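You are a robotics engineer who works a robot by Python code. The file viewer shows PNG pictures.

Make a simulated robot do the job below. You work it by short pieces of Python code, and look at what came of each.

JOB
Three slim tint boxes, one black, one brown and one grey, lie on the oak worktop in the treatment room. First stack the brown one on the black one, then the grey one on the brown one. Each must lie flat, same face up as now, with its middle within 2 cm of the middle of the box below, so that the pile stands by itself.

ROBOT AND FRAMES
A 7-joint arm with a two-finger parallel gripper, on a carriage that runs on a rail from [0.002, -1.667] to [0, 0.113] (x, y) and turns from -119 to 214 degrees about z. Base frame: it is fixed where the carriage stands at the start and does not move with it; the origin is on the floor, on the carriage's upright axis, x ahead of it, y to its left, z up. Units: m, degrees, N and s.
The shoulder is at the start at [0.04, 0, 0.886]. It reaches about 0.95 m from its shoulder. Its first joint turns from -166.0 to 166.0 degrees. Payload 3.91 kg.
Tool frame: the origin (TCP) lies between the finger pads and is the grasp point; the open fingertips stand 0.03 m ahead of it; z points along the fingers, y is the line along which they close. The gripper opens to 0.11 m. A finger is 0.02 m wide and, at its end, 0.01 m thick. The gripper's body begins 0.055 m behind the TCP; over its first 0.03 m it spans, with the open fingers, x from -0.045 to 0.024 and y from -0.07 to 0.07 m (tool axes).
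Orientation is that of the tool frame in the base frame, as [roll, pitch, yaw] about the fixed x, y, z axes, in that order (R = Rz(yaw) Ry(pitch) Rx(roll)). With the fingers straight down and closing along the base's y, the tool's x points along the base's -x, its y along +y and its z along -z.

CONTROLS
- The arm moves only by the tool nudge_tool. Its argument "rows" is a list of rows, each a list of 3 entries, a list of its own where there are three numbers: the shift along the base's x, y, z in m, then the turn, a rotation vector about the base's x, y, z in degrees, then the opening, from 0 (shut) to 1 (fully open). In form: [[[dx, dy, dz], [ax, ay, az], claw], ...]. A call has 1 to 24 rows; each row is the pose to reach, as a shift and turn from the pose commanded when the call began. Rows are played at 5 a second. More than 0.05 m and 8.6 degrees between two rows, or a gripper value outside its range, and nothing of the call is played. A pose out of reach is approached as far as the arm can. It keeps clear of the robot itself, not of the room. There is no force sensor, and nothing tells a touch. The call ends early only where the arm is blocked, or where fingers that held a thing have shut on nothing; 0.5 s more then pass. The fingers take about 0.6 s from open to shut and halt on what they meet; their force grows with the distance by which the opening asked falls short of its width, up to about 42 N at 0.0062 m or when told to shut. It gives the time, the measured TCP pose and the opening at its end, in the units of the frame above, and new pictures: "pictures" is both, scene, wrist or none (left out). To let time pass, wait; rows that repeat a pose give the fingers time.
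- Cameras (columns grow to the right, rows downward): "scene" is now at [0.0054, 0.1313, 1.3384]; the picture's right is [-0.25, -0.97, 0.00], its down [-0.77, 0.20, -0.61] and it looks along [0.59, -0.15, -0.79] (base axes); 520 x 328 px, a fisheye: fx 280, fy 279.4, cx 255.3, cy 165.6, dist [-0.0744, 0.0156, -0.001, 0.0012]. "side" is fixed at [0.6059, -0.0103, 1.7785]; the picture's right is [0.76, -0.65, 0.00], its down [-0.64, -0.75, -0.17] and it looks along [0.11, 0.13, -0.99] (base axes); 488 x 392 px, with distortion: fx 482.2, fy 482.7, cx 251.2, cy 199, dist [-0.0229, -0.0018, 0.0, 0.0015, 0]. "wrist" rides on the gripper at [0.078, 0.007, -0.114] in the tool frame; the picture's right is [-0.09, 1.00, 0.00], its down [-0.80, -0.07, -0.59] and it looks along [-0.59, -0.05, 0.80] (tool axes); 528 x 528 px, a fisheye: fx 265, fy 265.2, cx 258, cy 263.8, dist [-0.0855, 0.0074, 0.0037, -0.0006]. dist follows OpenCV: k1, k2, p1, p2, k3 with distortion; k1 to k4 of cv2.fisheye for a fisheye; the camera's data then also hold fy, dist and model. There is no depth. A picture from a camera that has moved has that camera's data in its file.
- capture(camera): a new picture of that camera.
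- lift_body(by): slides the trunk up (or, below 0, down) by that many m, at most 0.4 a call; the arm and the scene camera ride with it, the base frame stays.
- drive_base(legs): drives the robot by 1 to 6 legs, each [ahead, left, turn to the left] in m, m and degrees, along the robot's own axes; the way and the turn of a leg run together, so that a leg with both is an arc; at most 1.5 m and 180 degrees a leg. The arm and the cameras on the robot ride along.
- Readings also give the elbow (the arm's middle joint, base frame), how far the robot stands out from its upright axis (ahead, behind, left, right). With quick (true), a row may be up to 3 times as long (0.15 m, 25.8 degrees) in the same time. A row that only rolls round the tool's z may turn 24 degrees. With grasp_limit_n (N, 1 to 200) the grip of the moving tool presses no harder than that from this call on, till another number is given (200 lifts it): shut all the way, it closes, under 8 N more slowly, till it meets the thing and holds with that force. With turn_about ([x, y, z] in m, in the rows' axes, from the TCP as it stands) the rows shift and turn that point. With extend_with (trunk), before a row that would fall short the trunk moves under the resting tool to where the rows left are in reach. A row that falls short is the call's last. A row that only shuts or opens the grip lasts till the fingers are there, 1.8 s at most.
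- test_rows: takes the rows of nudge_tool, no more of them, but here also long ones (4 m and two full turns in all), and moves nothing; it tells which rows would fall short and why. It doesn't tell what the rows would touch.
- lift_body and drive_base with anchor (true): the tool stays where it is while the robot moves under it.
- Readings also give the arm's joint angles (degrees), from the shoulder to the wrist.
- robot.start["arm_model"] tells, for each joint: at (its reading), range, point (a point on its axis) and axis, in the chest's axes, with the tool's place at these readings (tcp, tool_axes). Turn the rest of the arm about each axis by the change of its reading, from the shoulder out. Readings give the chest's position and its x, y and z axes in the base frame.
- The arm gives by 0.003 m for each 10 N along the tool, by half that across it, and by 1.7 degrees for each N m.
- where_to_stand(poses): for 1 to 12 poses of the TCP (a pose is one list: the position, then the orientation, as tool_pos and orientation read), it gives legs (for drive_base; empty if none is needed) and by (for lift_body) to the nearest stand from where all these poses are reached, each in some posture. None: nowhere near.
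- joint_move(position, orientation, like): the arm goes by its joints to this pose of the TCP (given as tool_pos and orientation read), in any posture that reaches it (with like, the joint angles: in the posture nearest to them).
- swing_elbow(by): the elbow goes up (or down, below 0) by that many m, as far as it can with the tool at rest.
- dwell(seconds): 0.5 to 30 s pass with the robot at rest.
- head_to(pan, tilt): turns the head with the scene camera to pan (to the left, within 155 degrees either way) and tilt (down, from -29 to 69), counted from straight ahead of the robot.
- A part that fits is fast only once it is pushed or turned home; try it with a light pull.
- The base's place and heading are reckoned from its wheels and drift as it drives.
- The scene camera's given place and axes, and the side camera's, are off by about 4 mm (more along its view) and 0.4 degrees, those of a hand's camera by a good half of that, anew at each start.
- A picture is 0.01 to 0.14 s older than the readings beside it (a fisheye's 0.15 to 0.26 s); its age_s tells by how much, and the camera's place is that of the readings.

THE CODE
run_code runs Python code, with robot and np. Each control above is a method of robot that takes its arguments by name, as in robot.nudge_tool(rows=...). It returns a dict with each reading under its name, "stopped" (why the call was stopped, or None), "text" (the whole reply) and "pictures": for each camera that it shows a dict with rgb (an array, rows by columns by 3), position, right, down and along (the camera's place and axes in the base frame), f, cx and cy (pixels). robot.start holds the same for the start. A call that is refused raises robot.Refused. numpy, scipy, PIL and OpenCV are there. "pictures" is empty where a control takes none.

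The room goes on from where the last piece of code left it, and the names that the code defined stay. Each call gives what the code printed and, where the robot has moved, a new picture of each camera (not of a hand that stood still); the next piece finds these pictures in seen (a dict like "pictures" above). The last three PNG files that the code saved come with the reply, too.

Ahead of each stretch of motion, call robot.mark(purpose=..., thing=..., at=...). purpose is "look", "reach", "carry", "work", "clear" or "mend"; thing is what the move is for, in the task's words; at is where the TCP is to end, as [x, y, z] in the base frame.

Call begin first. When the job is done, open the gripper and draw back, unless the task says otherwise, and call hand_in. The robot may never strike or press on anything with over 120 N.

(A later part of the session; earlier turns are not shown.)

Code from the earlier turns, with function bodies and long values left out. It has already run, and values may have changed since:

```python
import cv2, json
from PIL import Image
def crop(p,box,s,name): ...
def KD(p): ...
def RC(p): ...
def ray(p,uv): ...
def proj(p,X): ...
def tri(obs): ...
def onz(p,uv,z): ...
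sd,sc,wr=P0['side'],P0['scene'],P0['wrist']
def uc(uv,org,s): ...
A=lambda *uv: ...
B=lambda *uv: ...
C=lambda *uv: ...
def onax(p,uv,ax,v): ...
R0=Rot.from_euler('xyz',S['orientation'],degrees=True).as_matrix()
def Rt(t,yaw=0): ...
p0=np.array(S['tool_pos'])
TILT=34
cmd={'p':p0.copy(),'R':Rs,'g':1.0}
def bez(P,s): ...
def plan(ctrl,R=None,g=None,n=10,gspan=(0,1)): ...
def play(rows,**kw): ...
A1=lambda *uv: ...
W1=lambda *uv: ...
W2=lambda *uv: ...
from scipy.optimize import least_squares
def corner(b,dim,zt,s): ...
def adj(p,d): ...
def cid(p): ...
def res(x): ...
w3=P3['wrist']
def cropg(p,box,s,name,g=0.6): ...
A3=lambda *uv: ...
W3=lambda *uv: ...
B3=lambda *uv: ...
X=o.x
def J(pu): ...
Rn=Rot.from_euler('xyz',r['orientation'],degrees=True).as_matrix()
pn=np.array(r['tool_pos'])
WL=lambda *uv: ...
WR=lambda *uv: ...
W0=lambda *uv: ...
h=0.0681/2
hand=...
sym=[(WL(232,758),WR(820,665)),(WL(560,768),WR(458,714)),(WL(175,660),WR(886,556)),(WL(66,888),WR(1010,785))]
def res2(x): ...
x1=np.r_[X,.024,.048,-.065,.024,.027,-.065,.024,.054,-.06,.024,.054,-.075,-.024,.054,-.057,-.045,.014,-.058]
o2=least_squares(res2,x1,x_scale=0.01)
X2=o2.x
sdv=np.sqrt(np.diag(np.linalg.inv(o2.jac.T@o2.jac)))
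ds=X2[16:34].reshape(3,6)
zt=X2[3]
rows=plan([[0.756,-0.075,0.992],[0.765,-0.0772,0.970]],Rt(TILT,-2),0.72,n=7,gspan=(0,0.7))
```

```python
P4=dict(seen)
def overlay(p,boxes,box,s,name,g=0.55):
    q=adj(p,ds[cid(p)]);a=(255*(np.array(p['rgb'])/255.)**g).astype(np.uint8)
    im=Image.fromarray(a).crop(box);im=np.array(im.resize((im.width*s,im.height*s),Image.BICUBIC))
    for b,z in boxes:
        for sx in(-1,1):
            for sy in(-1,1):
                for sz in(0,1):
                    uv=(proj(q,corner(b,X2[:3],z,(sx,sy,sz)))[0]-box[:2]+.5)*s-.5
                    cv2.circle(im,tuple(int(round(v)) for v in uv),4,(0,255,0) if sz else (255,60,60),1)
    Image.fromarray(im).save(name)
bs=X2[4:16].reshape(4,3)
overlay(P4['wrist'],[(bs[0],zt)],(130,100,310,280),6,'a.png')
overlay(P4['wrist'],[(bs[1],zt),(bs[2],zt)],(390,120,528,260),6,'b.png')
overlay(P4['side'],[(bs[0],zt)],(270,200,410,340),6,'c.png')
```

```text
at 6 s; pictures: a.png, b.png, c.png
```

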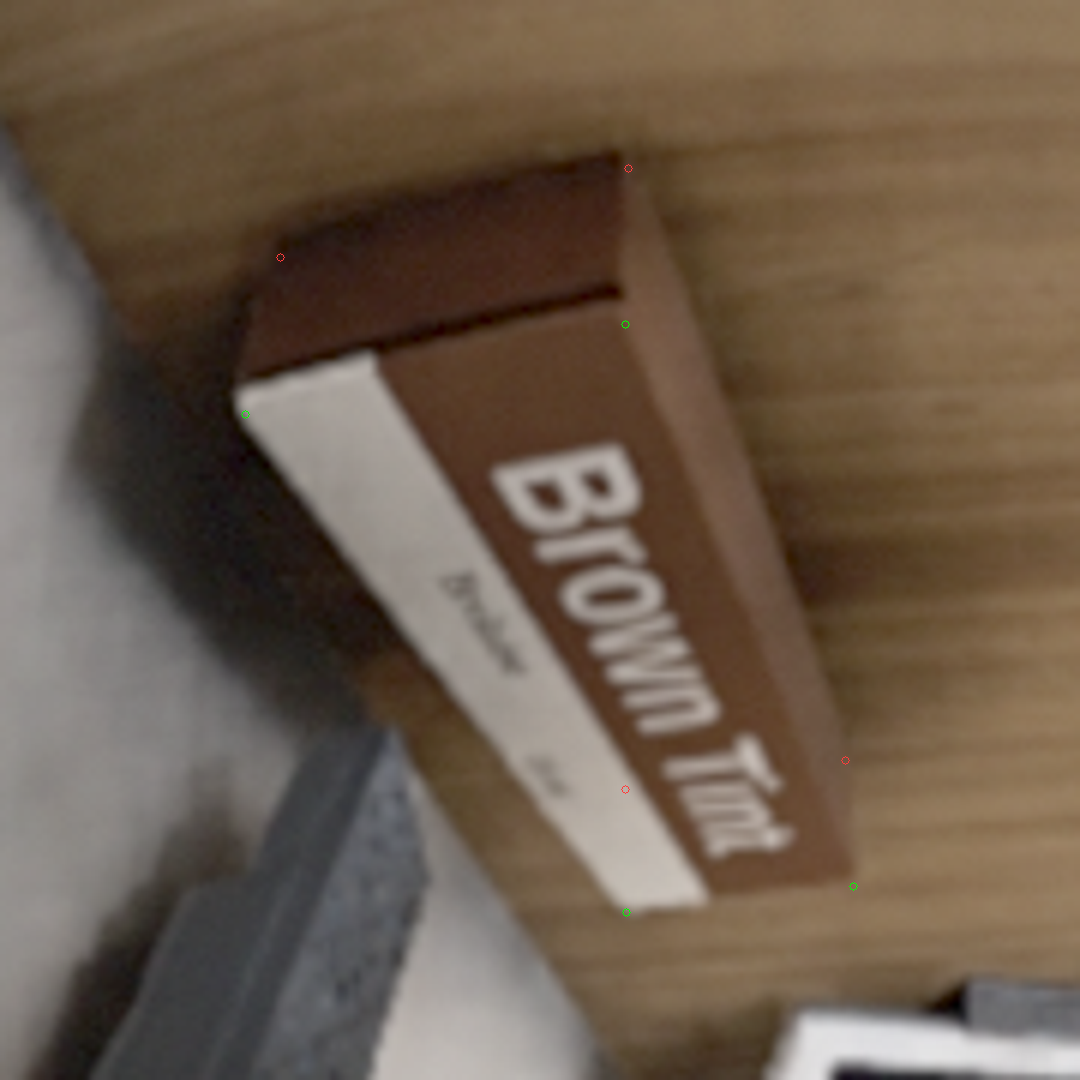

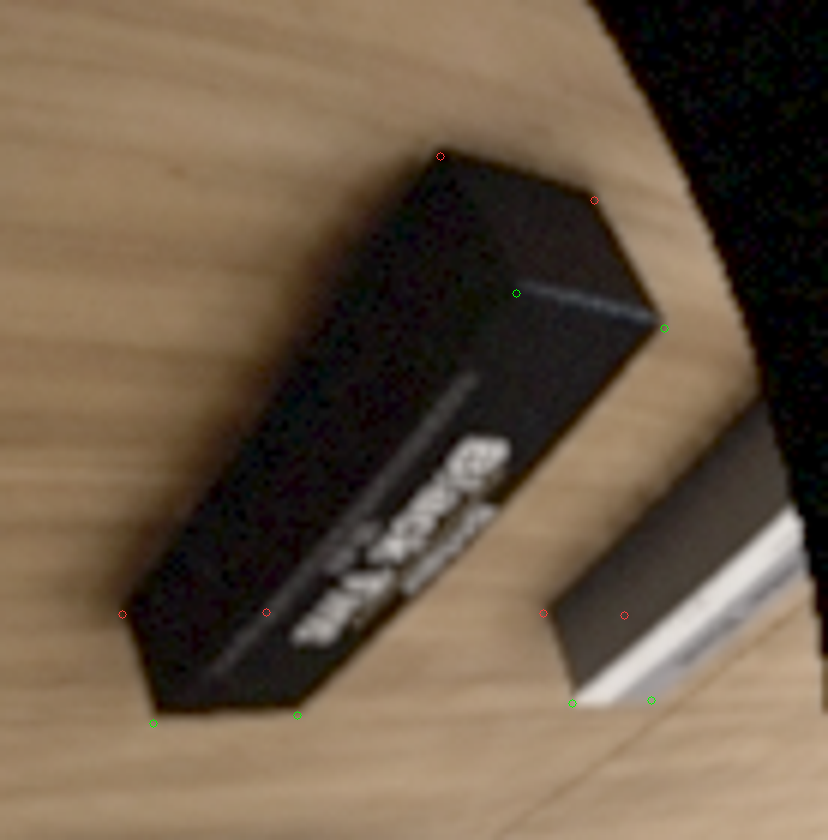

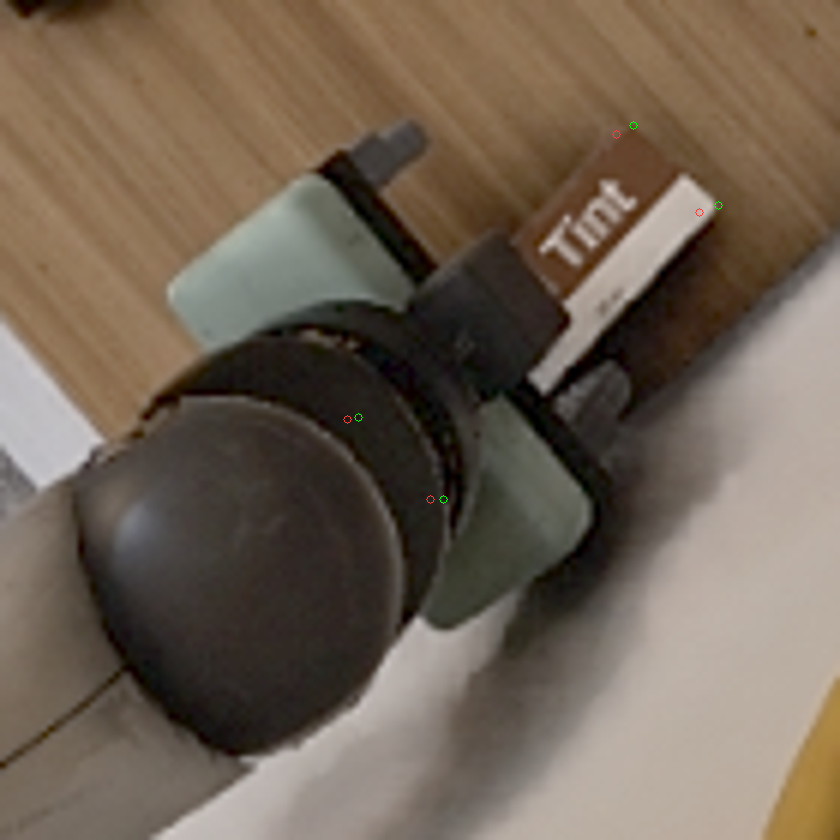

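```python
rows=plan([[0.769,-0.079,0.962],[0.777,-0.0787,0.9433]],n=5)
last=rows[-1]
for g in (0.70,0.60,0.48,0.36,0.24,0.0): rows.append([last[0],last[1],g])
r5=play(rows,grasp_limit_n=15)
```

```text
t: 11.2
tool_pos: [0.776, -0.078, 0.9428]
orientation: [-179.8, 34.2, 178.0]
finger_gap: 0.0341
joint angles: [6.9, 38.8, 0.3, 64.4, 3.4, 42.7, -6.5]
elbow: [0.3042, -0.0296, 1.1557]
joints allow a turn about the tool's z of: [200.0, -190.0]
trunk travel left (down, up): [-0.331, 0.259]
robot x, y, heading: [0.0007, -0.0001, 0.1]
stands out: [0.803, 0.209, 0.324, 1.877]
chest position: [0.0, 0.0009, 0.8861]
chest axes: [[1.0, 0.0, 0.0], [0.0, 1.0, 0.0], [0.0, 0.0, 1.0]]
head pan, tilt: [-14.4, 52.6]
cmd [ 0.777  -0.0787  0.9433] stopped None
at 11 s; pictures: scene, wrist, side
```

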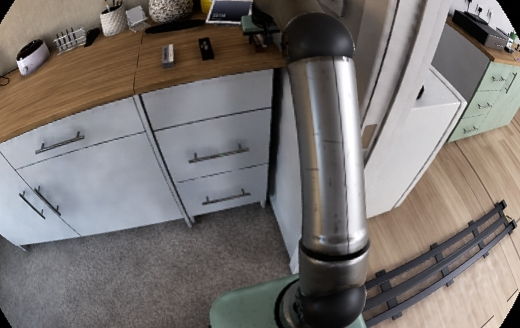

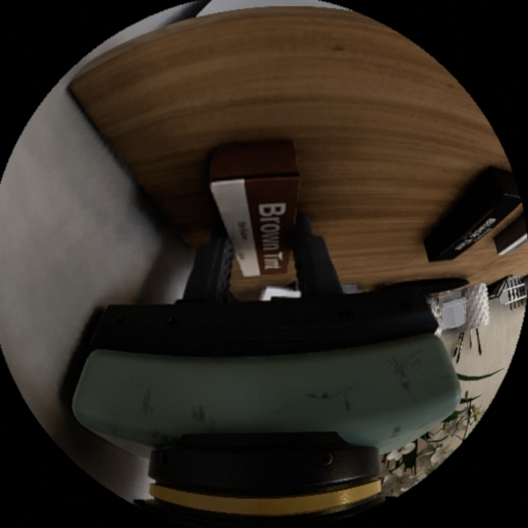

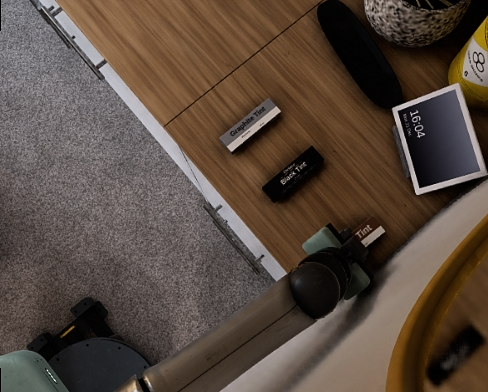

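```python
P5=dict(seen)
b5=np.array([0.789,-0.0785,np.radians(-2)])
overlay(P5['wrist'],[(b5,zt)],(170,120,340,300),6,'a.png')
overlay(P5['side'],[(b5,zt),(bs[1],zt)],(250,130,410,290),6,'b.png')
```

```text
at 11 s; pictures: a.png, b.png
```

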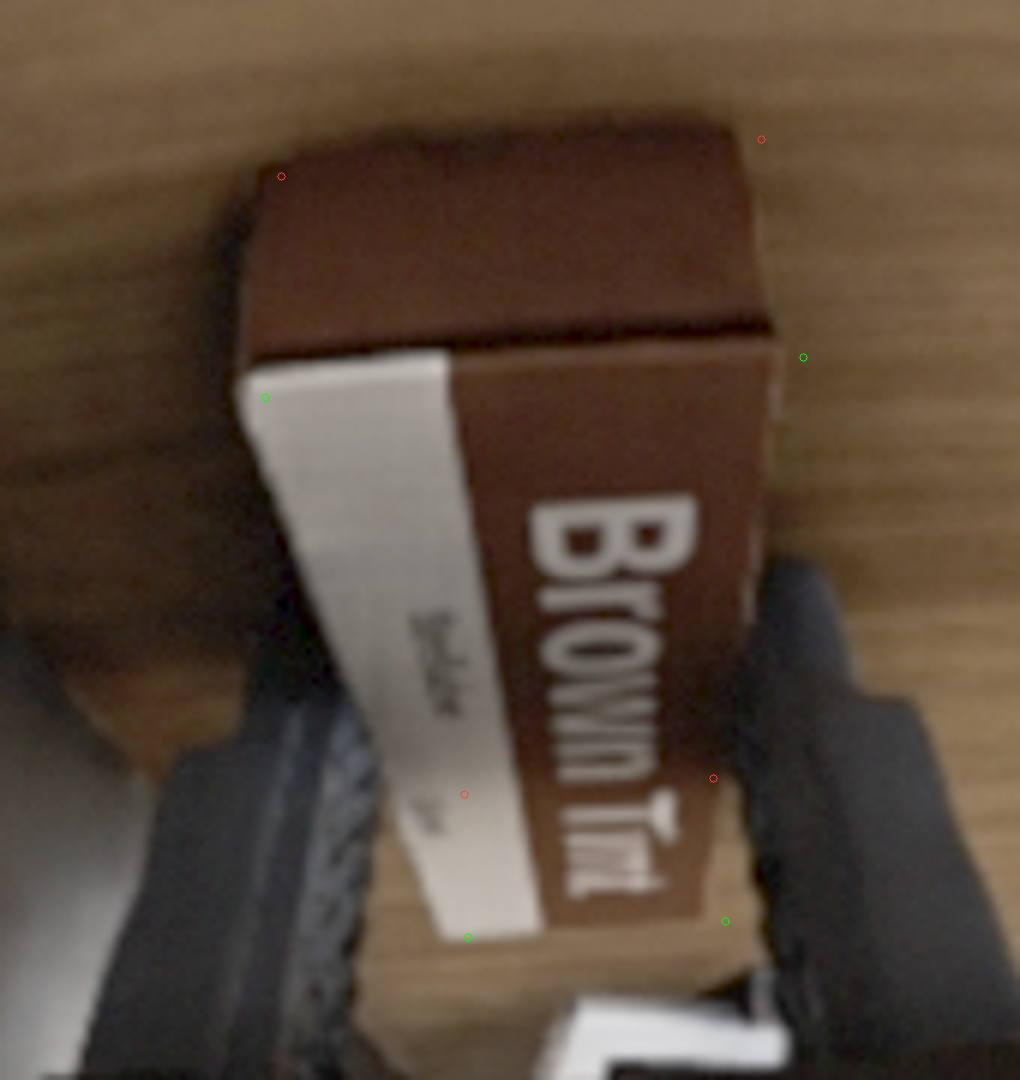

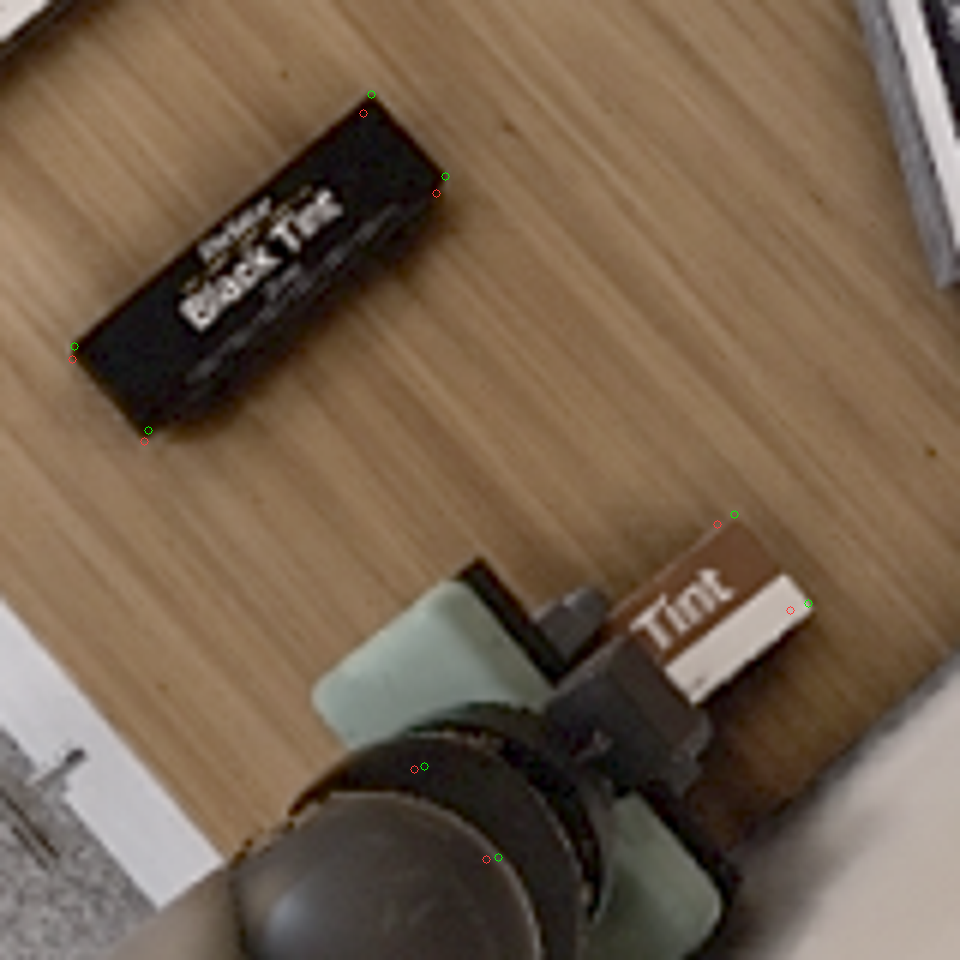

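```python
rows=plan([[0.776,-0.074,1.02],[0.780,0.07,1.015],[0.7805,0.0855,0.976]],Rt(TILT,0.2),n=10)
print(np.array([x[0] for x in rows])+cmd['p'])
print(robot.test_rows(rows=rows)['text'])
robot.mark(purpose='carry',thing='brown tint box',at=[0.7805,0.0855,0.9636])
r6=play(rows)
```

```text
[[ 0.7769 -0.0782  0.9482]
 [ 0.7768 -0.0743  0.962 ]
 [ 0.7769 -0.0612  0.98  ]
 [ 0.7774 -0.0372  0.9946]
 [ 0.778  -0.007   1.0023]
 [ 0.7788  0.0243  1.0033]
 [ 0.7795  0.052   0.9987]
 [ 0.7801  0.0726  0.99  ]
 [ 0.7804  0.0832  0.9804]
 [ 0.7805  0.0855  0.976 ]]
every row is in reach
t: 13.7
tool_pos: [0.7815, 0.0849, 0.9754]
orientation: [-179.9, 34.1, -179.9]
finger_gap: 0.0341
joint angles: [-9.3, 39.4, -3.1, 58.3, -3.0, 48.6, 8.6]
elbow: [0.3072, 0.0407, 1.1566]
joints allow a turn about the tool's z of: [180.0, -200.0]
trunk travel left (down, up): [-0.331, 0.259]
robot x, y, heading: [0.0007, -0.0001, 0.1]
stands out: [0.806, 0.209, 0.324, 1.877]
chest position: [0.0, 0.0009, 0.8861]
chest axes: [[1.0, 0.0, 0.0], [0.0, 1.0, 0.0], [0.0, 0.0, 1.0]]
head pan, tilt: [-14.4, 52.6]
cmd [0.7805 0.0855 0.976 ] stopped None
at 14 s; pictures: scene, wrist, side
```

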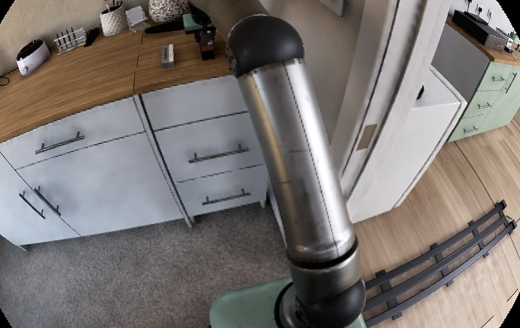

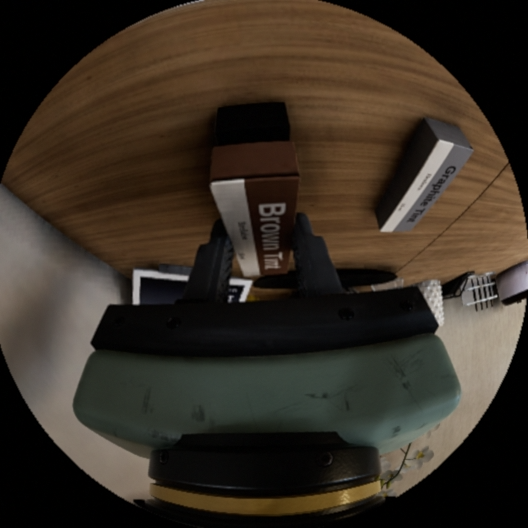

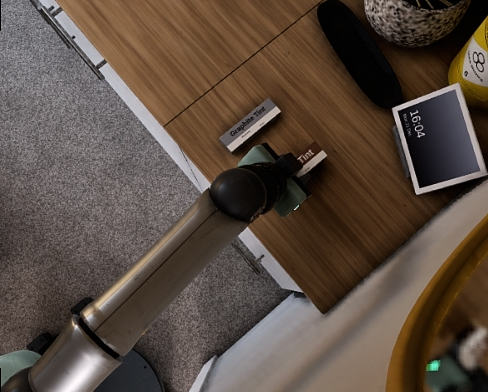

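```python
P6=dict(seen)
overlay(P6['wrist'],[(bs[1],zt),(bs[1],zt+0.0327)],(170,80,340,300),5,'a.png',0.45)
overlay(P6['side'],[(bs[1],zt+0.0327),(bs[2],zt)],(200,80,360,240),6,'b.png')
overlay(P6['wrist'],[(bs[2],zt)],(350,95,500,250),6,'c.png')
```

```text
at 14 s; pictures: a.png, b.png, c.png
```

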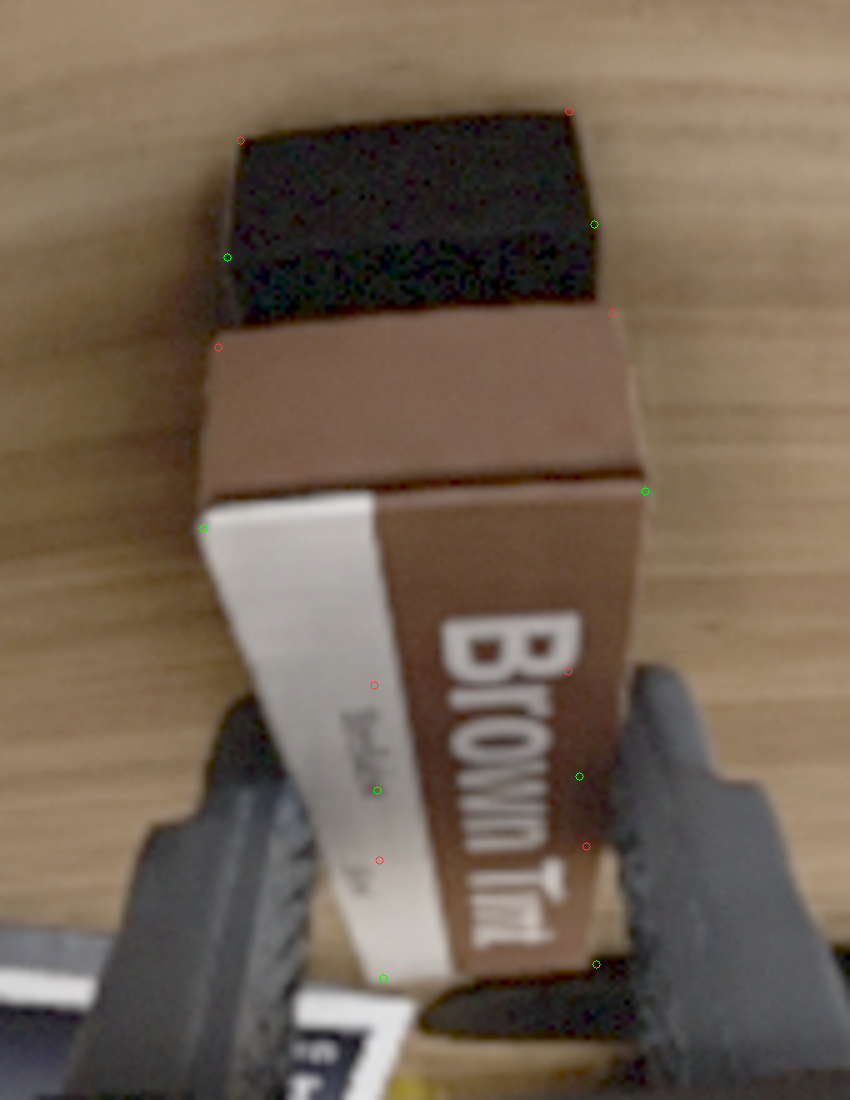

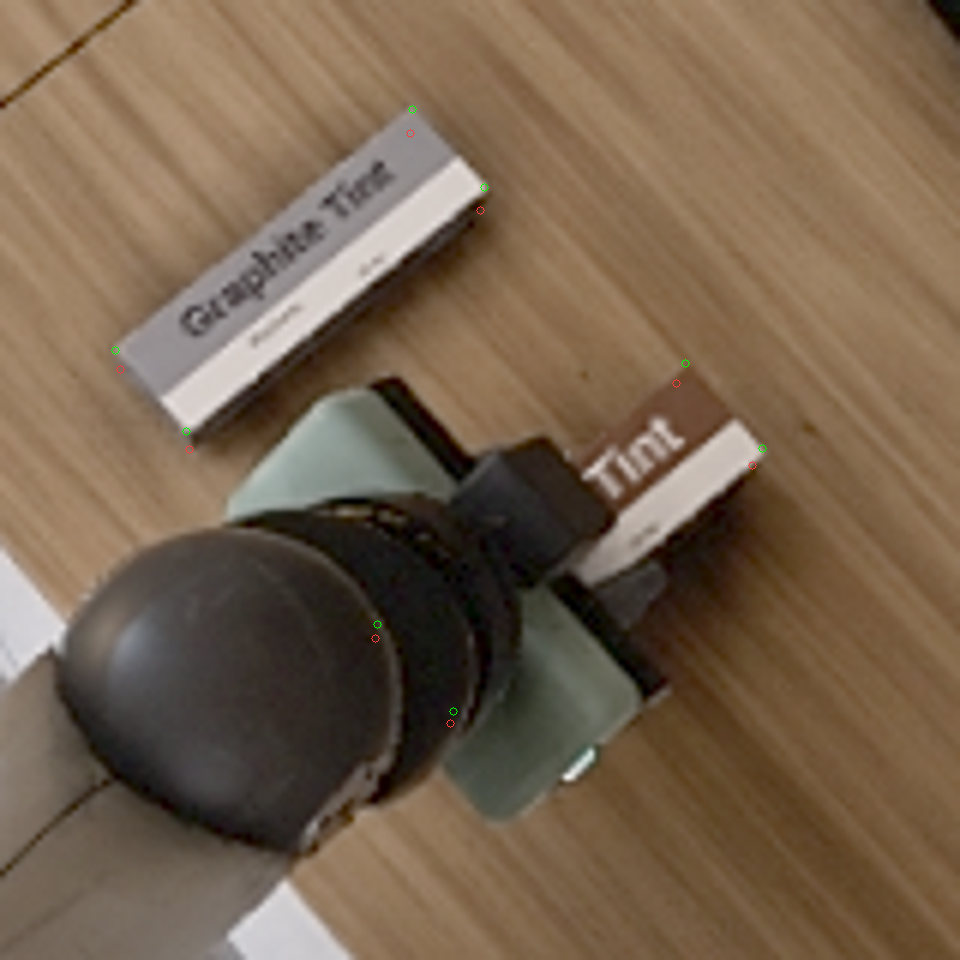

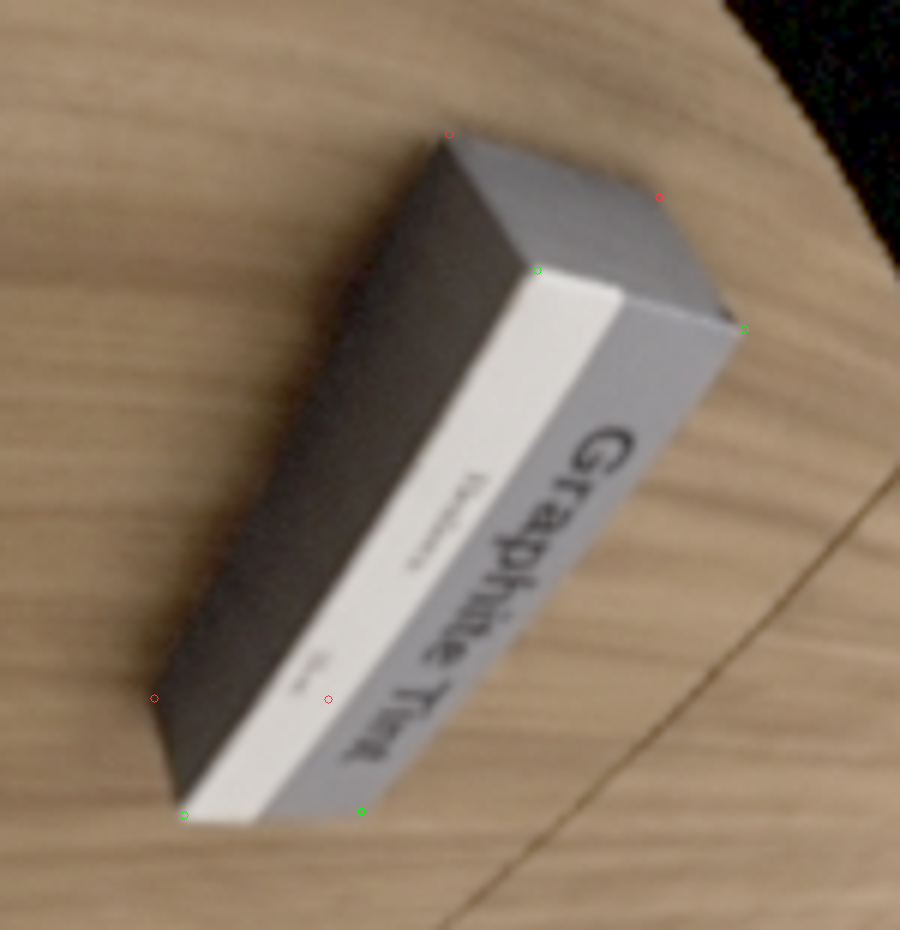

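```python
rows=plan([[0.7808,0.0858,0.9628]],n=4)
r7=play(rows,pictures='wrist')
overlay(r7['pictures']['wrist'],[(bs[1],zt),(bs[1],zt+0.0201)],(170,80,340,300),4,'a.png',0.45)
if r7['stopped'] is None:
    robot.mark(purpose='clear',thing='brown tint box',at=cmd['p'].tolist())
    r=play([[[0,0,0],[0,0,0],0.62]])
    if r['finger_gap']>0.06:
        rows=plan([[0.773,0.085,1.02],[0.768,0.085,1.035],[0.762,0.2,1.03],[0.768,0.2055,0.975]],n=10)
        print(np.array([x[0] for x in rows])+cmd['p'])
        t=robot.test_rows(rows=rows)['text'];print(t)
        if t.startswith('every'):
            robot.mark(purpose='reach',thing='grey tint box',at=[0.7805,0.2055,0.9433])
            r8=play(rows)
```

```text
t: 14.6
tool_pos: [0.7803, 0.0855, 0.9653]
orientation: [-179.8, 34.2, -179.9]
finger_gap: 0.0341
joint angles: [-9.5, 39.4, -3.2, 60.1, -3.1, 46.7, 8.9]
elbow: [0.3062, 0.0442, 1.1564]
joints allow a turn about the tool's z of: [190.0, -200.0]
trunk travel left (down, up): [-0.331, 0.259]
robot x, y, heading: [0.0007, -0.0001, 0.1]
stands out: [0.806, 0.209, 0.324, 1.877]
chest position: [-0.0002, 0.0008, 0.8862]
chest axes: [[1.0, -0.0001, 0.0003], [0.0001, 1.0, 0.0001], [-0.0003, -0.0001, 1.0]]
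head pan, tilt: [-14.4, 52.6]
cmd [0.7808 0.0858 0.9628] stopped None
t: 15.3
tool_pos: [0.7805, 0.0855, 0.962]
orientation: [-179.7, 34.2, -179.9]
finger_gap: 0.0681
joint angles: [-9.6, 39.4, -3.3, 60.4, -3.1, 46.3, 9.0]
elbow: [0.309, 0.0417, 1.1545]
joints allow a turn about the tool's z of: [190.0, -200.0]
trunk travel left (down, up): [-0.331, 0.259]
robot x, y, heading: [0.0007, -0.0001, 0.1]
stands out: [0.806, 0.209, 0.324, 1.877]
chest position: [0.0, 0.0009, 0.8861]
chest axes: [[1.0, 0.0, 0.0], [0.0, 1.0, 0.0], [0.0, 0.0, 1.0]]
head pan, tilt: [-14.4, 52.6]
cmd [0.7808 0.0858 0.9628] stopped None
[[0.7802 0.0857 0.9673]
 [0.7783 0.0858 0.9803]
 [0.7749 0.0888 1.0002]
 [0.7705 0.1058 1.0181]
 [0.7675 0.1337 1.0219]
 [0.766  0.1618 1.0167]
 [0.7657 0.185  1.0056]
 [0.7665 0.1996 0.9914]
 [0.7675 0.2048 0.9794]
 [0.768  0.2055 0.975 ]]
every row is in reach
t: 17.7
tool_pos: [0.77, 0.2047, 0.9744]
orientation: [-179.7, 34.2, -179.9]
finger_gap: 0.0681
joint angles: [-21.2, 42.8, -6.0, 52.6, -7.6, 52.3, 20.7]
elbow: [0.3089, 0.0984, 1.1358]
joints allow a turn about the tool's z of: [170.0, -210.0]
trunk travel left (down, up): [-0.331, 0.259]
robot x, y, heading: [0.0007, -0.0001, 0.1]
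stands out: [0.795, 0.209, 0.324, 1.877]
chest position: [0.0, 0.0009, 0.8861]
chest axes: [[1.0, 0.0, 0.0], [0.0, 1.0, 0.0], [0.0, 0.0, 1.0]]
head pan, tilt: [-14.4, 52.6]
cmd [0.768  0.2055 0.975 ] stopped None
at 18 s; pictures: scene, wrist, side, a.png
```

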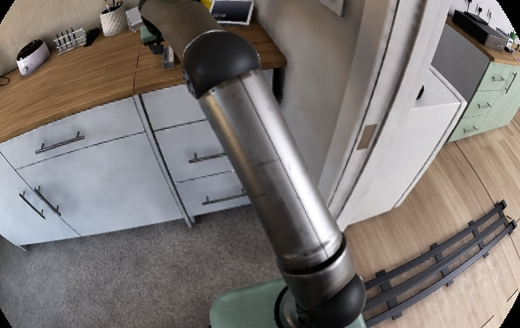

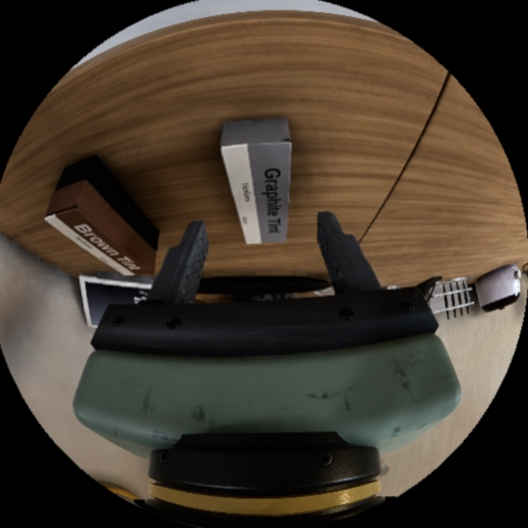

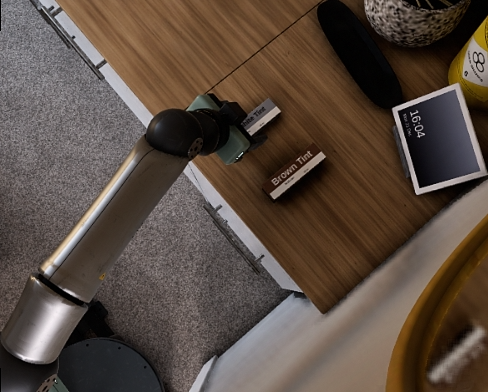

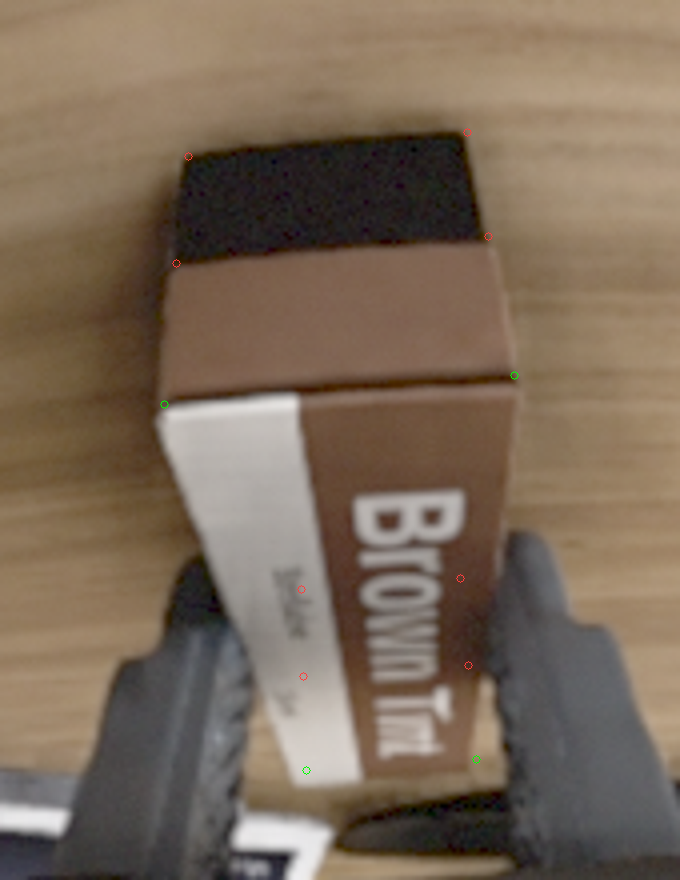

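```python
P8=dict(seen)
overlay(P8['wrist'],[(bs[2],zt)],(180,100,340,270),6,'a.png')
overlay(P8['wrist'],[(bs[1],zt),(bs[1],zt+.022)],(30,140,180,290),6,'b.png',0.5)
overlay(P8['side'],[(bs[1],zt+0.022),(bs[2],zt)],(200,80,360,240),6,'c.png')
```

```text
at 18 s; pictures: a.png, b.png, c.png
```

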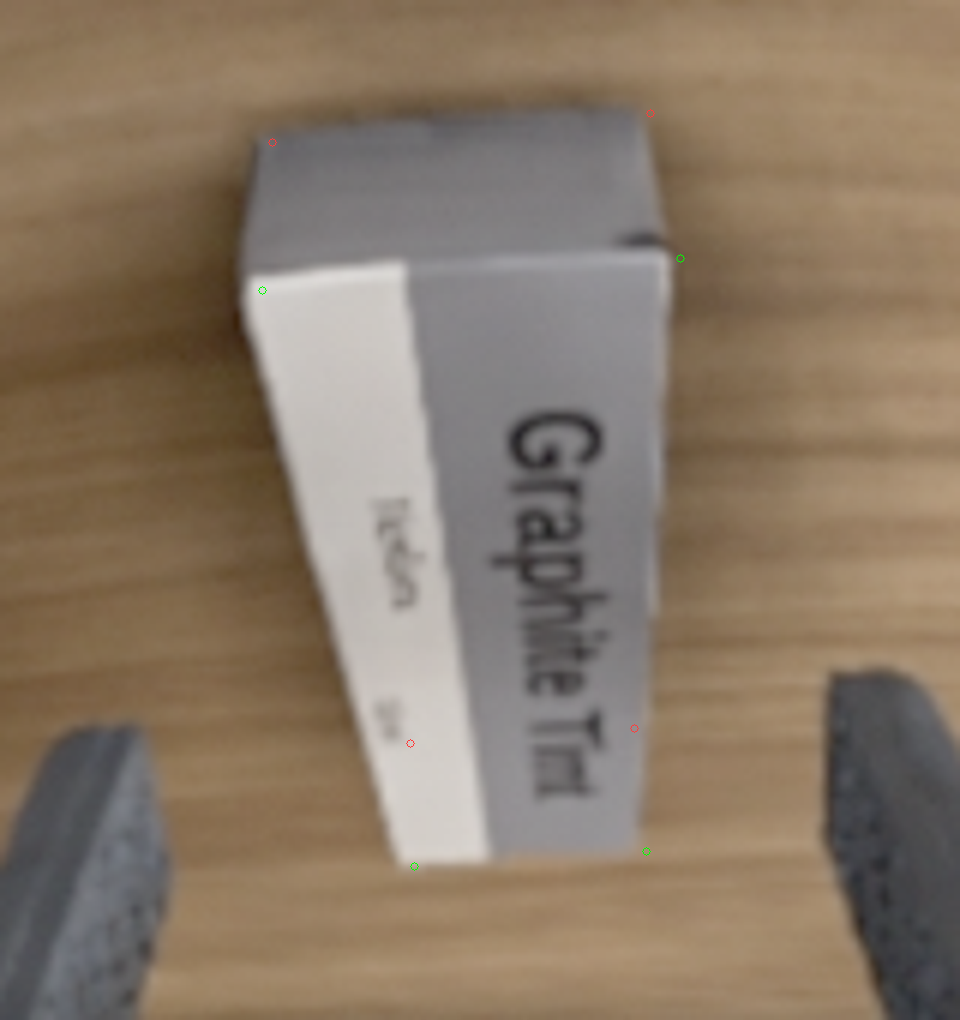

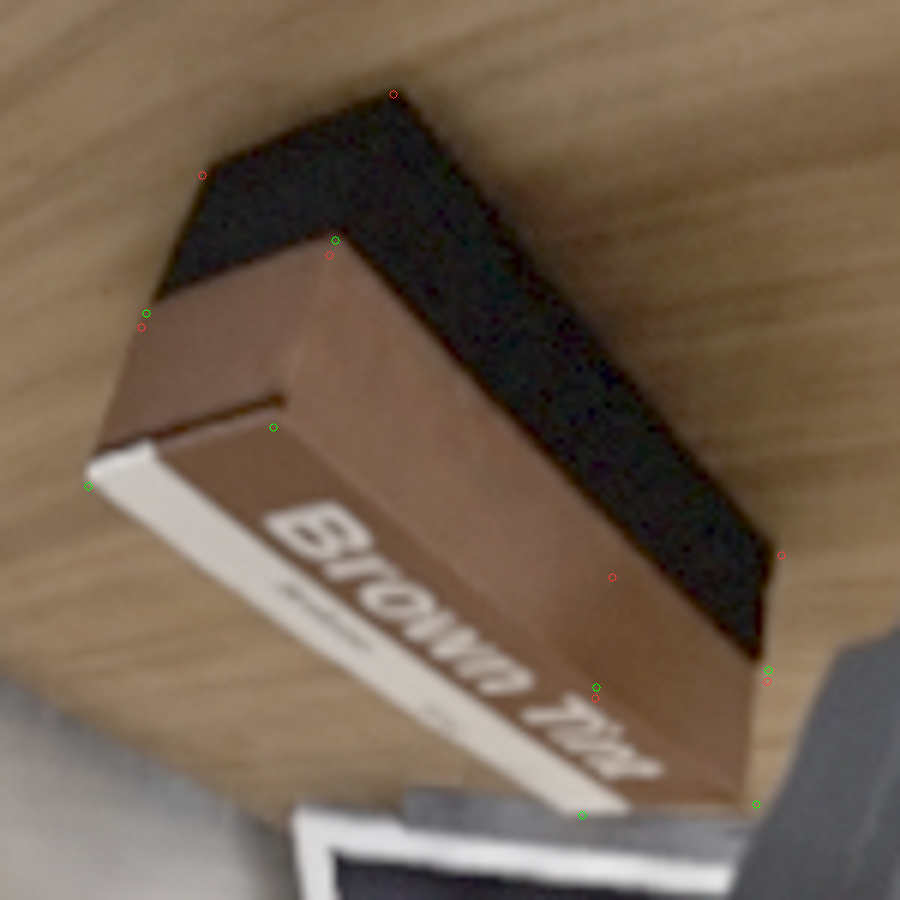

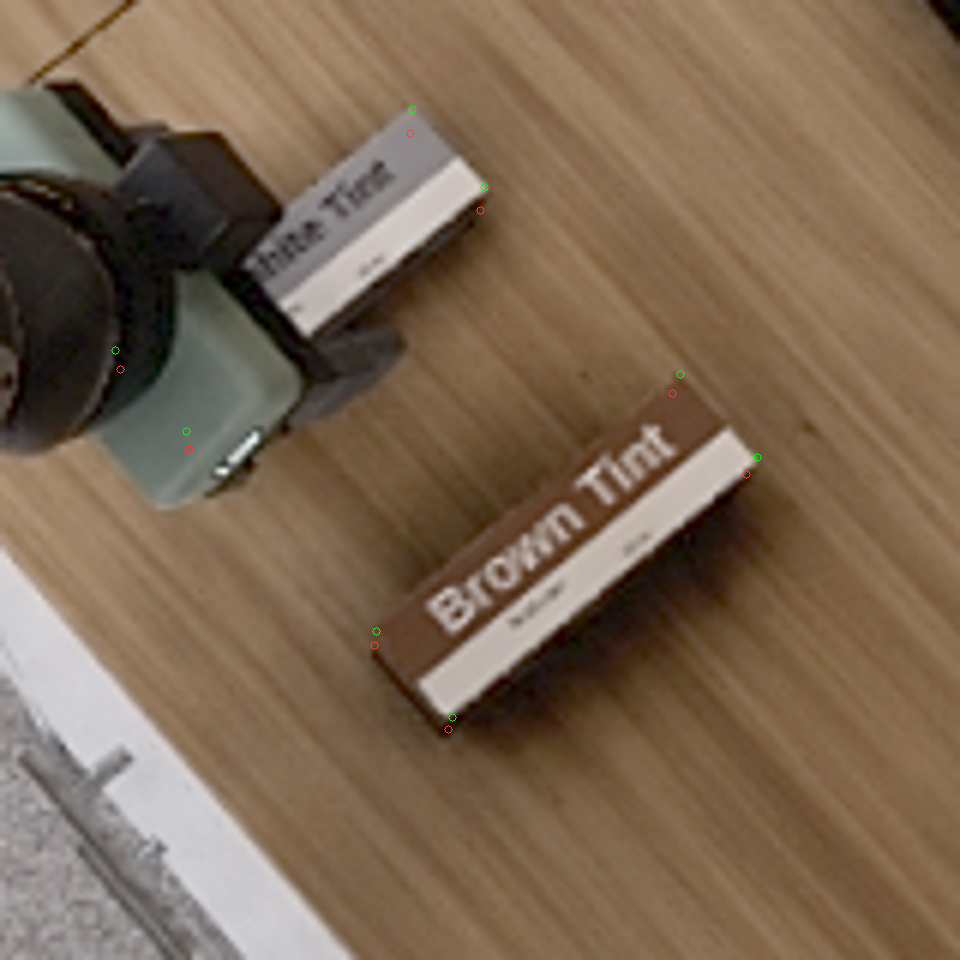

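```python
rows=plan([[0.7795,0.205,0.9438]],g=0.5,n=5)
last=rows[-1]
rows.append([last[0],last[1],0.0])
r9=play(rows,grasp_limit_n=15,pictures='wrist')
overlay(r9['pictures']['wrist'],[(bs[2],zt)],(170,120,340,300),4,'a.png')
if r9['stopped'] is None and 0.030<r9['finger_gap']<0.037:
    rows=plan([[0.770,0.205,1.02],[0.772,0.16,1.03],[0.7795,0.088,1.025],[0.7795,0.0858,0.998]],n=10)
    print(np.array([x[0] for x in rows])+cmd['p'])
    t=robot.test_rows(rows=rows)['text'];print(t)
    if t.startswith('every'):
        robot.mark(purpose='carry',thing='grey tint box',at=[0.78,0.0858,0.985])
        r10=play(rows)
```

```text
t: 21.1
tool_pos: [0.7788, 0.2041, 0.943]
orientation: [-179.8, 34.0, -179.8]
finger_gap: 0.0337
joint angles: [-20.8, 45.0, -6.0, 53.6, -7.6, 49.1, 21.0]
elbow: [0.3175, 0.1047, 1.1283]
joints allow a turn about the tool's z of: [170.0, -210.0]
trunk travel left (down, up): [-0.331, 0.259]
robot x, y, heading: [0.0007, -0.0001, 0.1]
stands out: [0.805, 0.209, 0.324, 1.877]
chest position: [0.0, 0.0009, 0.8861]
chest axes: [[1.0, 0.0, 0.0], [0.0, 1.0, 0.0], [0.0, 0.0, 1.0]]
head pan, tilt: [-14.4, 52.6]
cmd [0.7795 0.205  0.9438] stopped None
[[0.779  0.2049 0.9481]
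 [0.7775 0.2041 0.9606]
 [0.7754 0.1998 0.9795]
 [0.7738 0.1874 1.0006]
 [0.7737 0.1646 1.0153]
 [0.7751 0.1379 1.0203]
 [0.777  0.1134 1.0182]
 [0.7787 0.0952 1.0113]
 [0.7794 0.0868 1.0022]
 [0.7795 0.0858 0.998 ]]
every row is in reach
t: 23.5
tool_pos: [0.7788, 0.0868, 0.9972]
orientation: [-179.8, 34.0, -179.8]
finger_gap: 0.0337
joint angles: [-9.3, 39.0, -2.9, 55.5, -3.1, 51.7, 8.6]
elbow: [0.3055, 0.0422, 1.1556]
joints allow a turn about the tool's z of: [180.0, -200.0]
trunk travel left (down, up): [-0.331, 0.259]
robot x, y, heading: [0.0007, -0.0001, 0.1]
stands out: [0.804, 0.209, 0.324, 1.877]
chest position: [0.0, 0.0009, 0.8861]
chest axes: [[1.0, 0.0, -0.0001], [0.0, 1.0, 0.0], [0.0001, 0.0, 1.0]]
head pan, tilt: [-14.4, 52.6]
cmd [0.7795 0.0858 0.998 ] stopped None
at 24 s; pictures: scene, wrist, side, a.png
```

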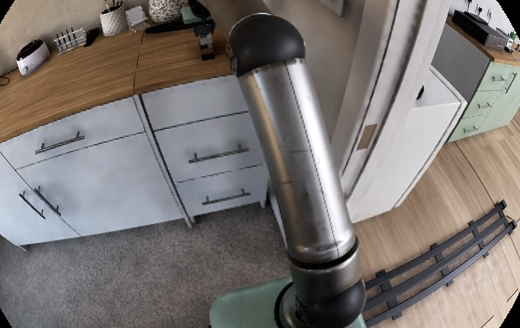

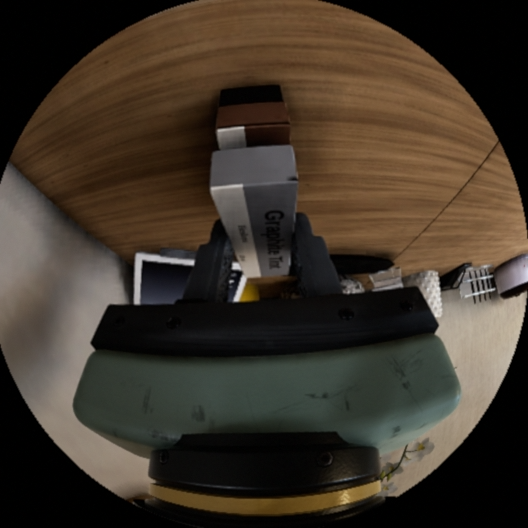

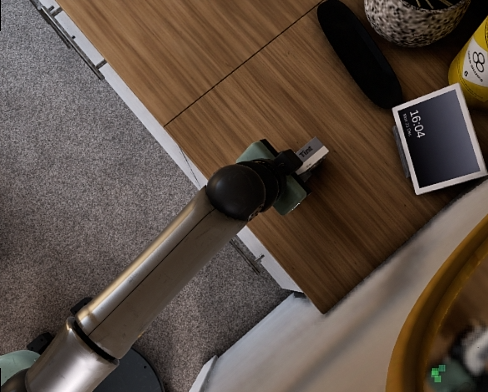

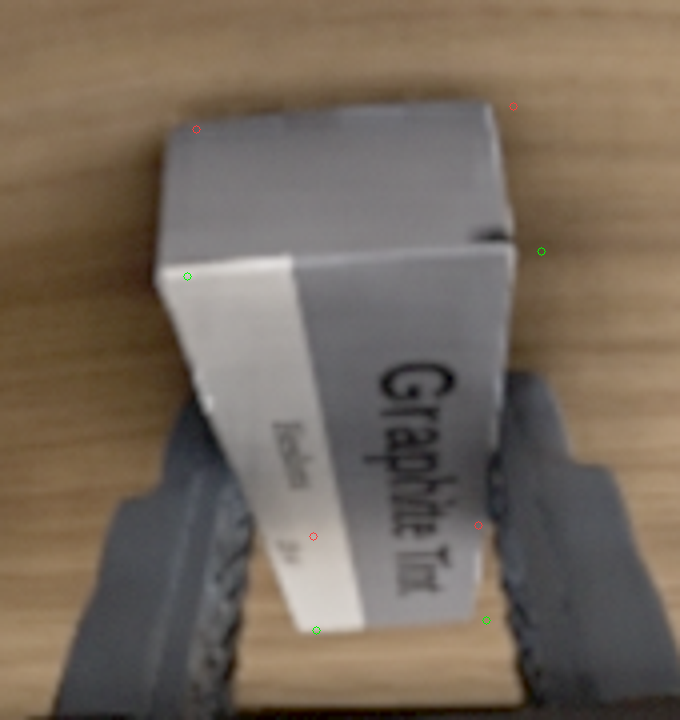

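```python
P10=dict(seen)
overlay(P10['wrist'],[(bs[1],zt),(bs[1],zt+0.0201),(bs[1],zt+0.0542)],(170,70,340,290),5,'a.png',0.5)
overlay(P10['side'],[(bs[1],zt+0.0542)],(230,100,360,230),6,'b.png')
```

```text
at 24 s; pictures: a.png, b.png
```

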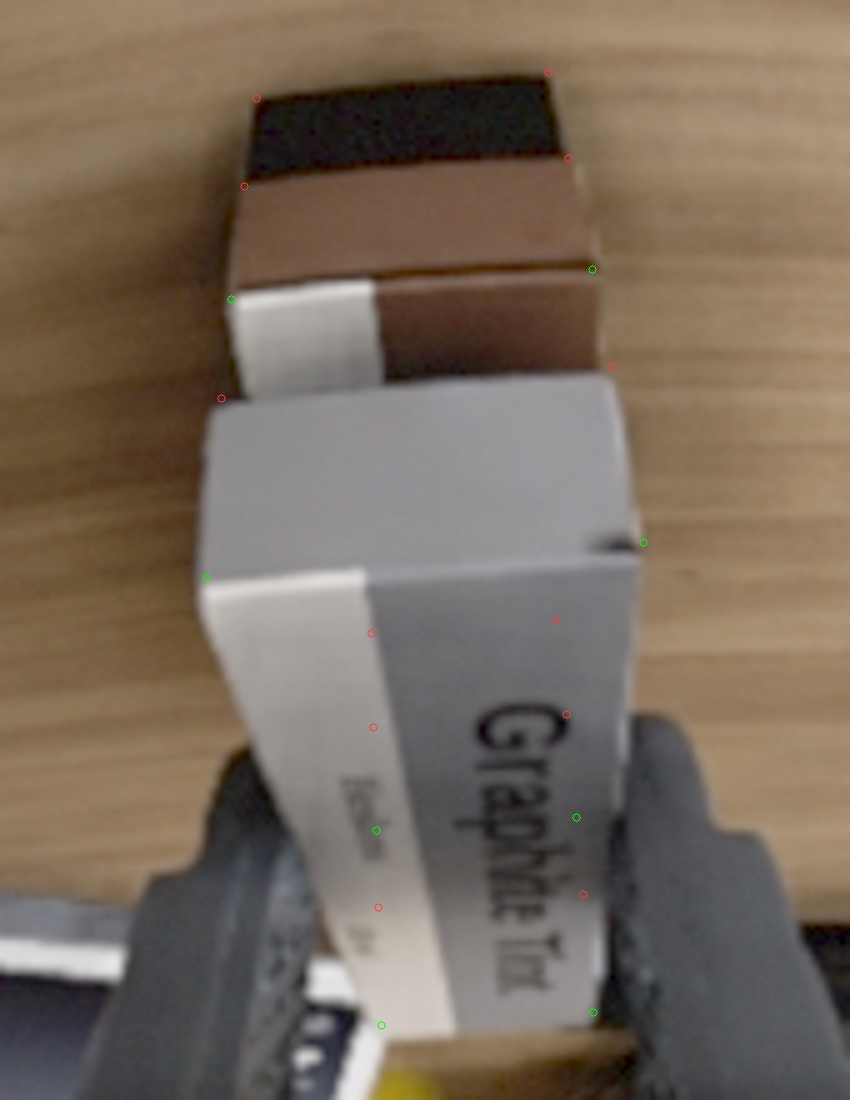

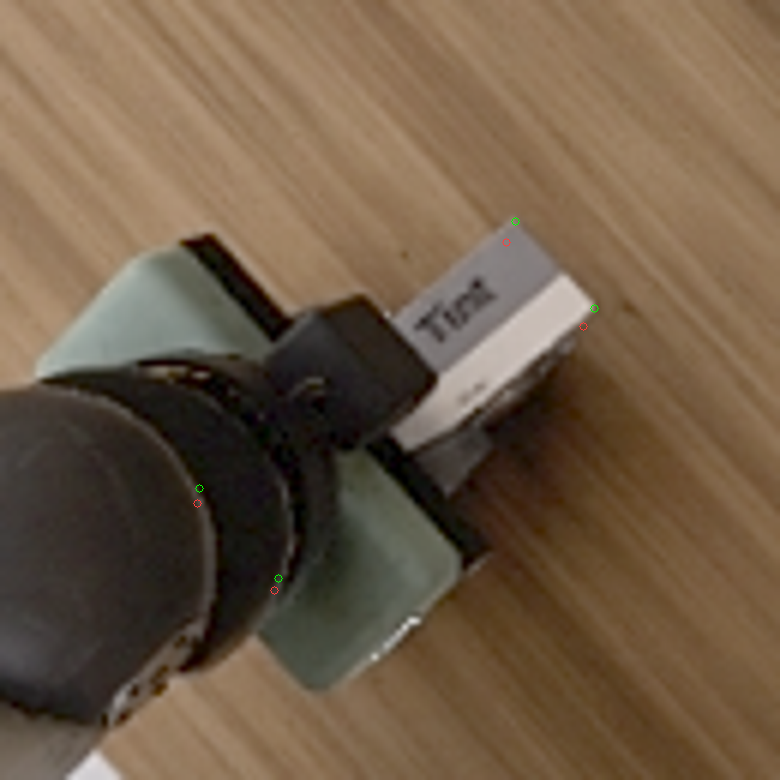

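```python
rows=plan([[0.7793,0.0862,0.9857]],n=4)
r11=play(rows,pictures='wrist')
overlay(r11['pictures']['wrist'],[(bs[1],zt),(bs[1],zt+0.0402)],(170,80,340,300),4,'a.png',0.45)
if r11['stopped'] is None:
    end=[0.665,0.086,1.11]
    robot.mark(purpose='clear',thing='grey tint box',at=end)
    r=play([[[0,0,0],[0,0,0],0.62]])
    if r['finger_gap']>0.06:
        rows=plan([[0.745,0.086,1.055],end],g=1.0,n=8)
        t=robot.test_rows(rows=rows)['text'];print(t)
        if t.startswith('every'): r12=play(rows)
```

```text
t: 24.6
tool_pos: [0.7781, 0.0873, 0.9858]
orientation: [-179.8, 34.0, -179.8]
finger_gap: 0.0337
joint angles: [-9.5, 38.9, -3.0, 57.4, -3.3, 49.9, 8.9]
elbow: [0.3047, 0.0405, 1.1608]
joints allow a turn about the tool's z of: [180.0, -200.0]
trunk travel left (down, up): [-0.331, 0.259]
robot x, y, heading: [0.0007, -0.0001, 0.1]
stands out: [0.804, 0.209, 0.324, 1.877]
chest position: [0.0, 0.0009, 0.8862]
chest axes: [[1.0, 0.0, 0.0001], [0.0, 1.0, 0.0], [-0.0001, 0.0, 1.0]]
head pan, tilt: [-14.4, 52.6]
cmd [0.7793 0.0862 0.9857] stopped None
t: 25.2
tool_pos: [0.7793, 0.0871, 0.9853]
orientation: [-179.8, 34.0, -179.8]
finger_gap: 0.0679
joint angles: [-9.5, 38.9, -3.0, 57.6, -3.3, 49.8, 8.9]
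elbow: [0.3047, 0.0405, 1.1608]
joints allow a turn about the tool's z of: [180.0, -200.0]
trunk travel left (down, up): [-0.331, 0.259]
robot x, y, heading: [0.0007, -0.0001, 0.1]
stands out: [0.804, 0.209, 0.324, 1.877]
chest position: [0.0, 0.0009, 0.8861]
chest axes: [[1.0, 0.0, 0.0], [0.0, 1.0, 0.0], [0.0, 0.0, 1.0]]
head pan, tilt: [-14.4, 52.6]
cmd [0.7793 0.0862 0.9857] stopped None
every row is in reach
t: 27.4
tool_pos: [0.6646, 0.0857, 1.1083]
orientation: [-179.9, 34.4, -179.9]
finger_gap: 0.1079
joint angles: [-12.0, 18.5, -3.4, 70.5, -4.8, 57.2, 10.4]
elbow: [0.1925, 0.028, 1.2353]
joints allow a turn about the tool's z of: [170.0, -190.0]
trunk travel left (down, up): [-0.331, 0.259]
robot x, y, heading: [0.0007, -0.0001, 0.1]
stands out: [0.689, 0.209, 0.324, 1.877]
chest position: [-0.0001, 0.0009, 0.8861]
chest axes: [[1.0, 0.0, 0.0001], [0.0, 1.0, 0.0], [-0.0001, 0.0, 1.0]]
head pan, tilt: [-14.4, 52.6]
cmd [0.665 0.086 1.11 ] stopped None
at 27 s; pictures: scene, wrist, side, a.png
```

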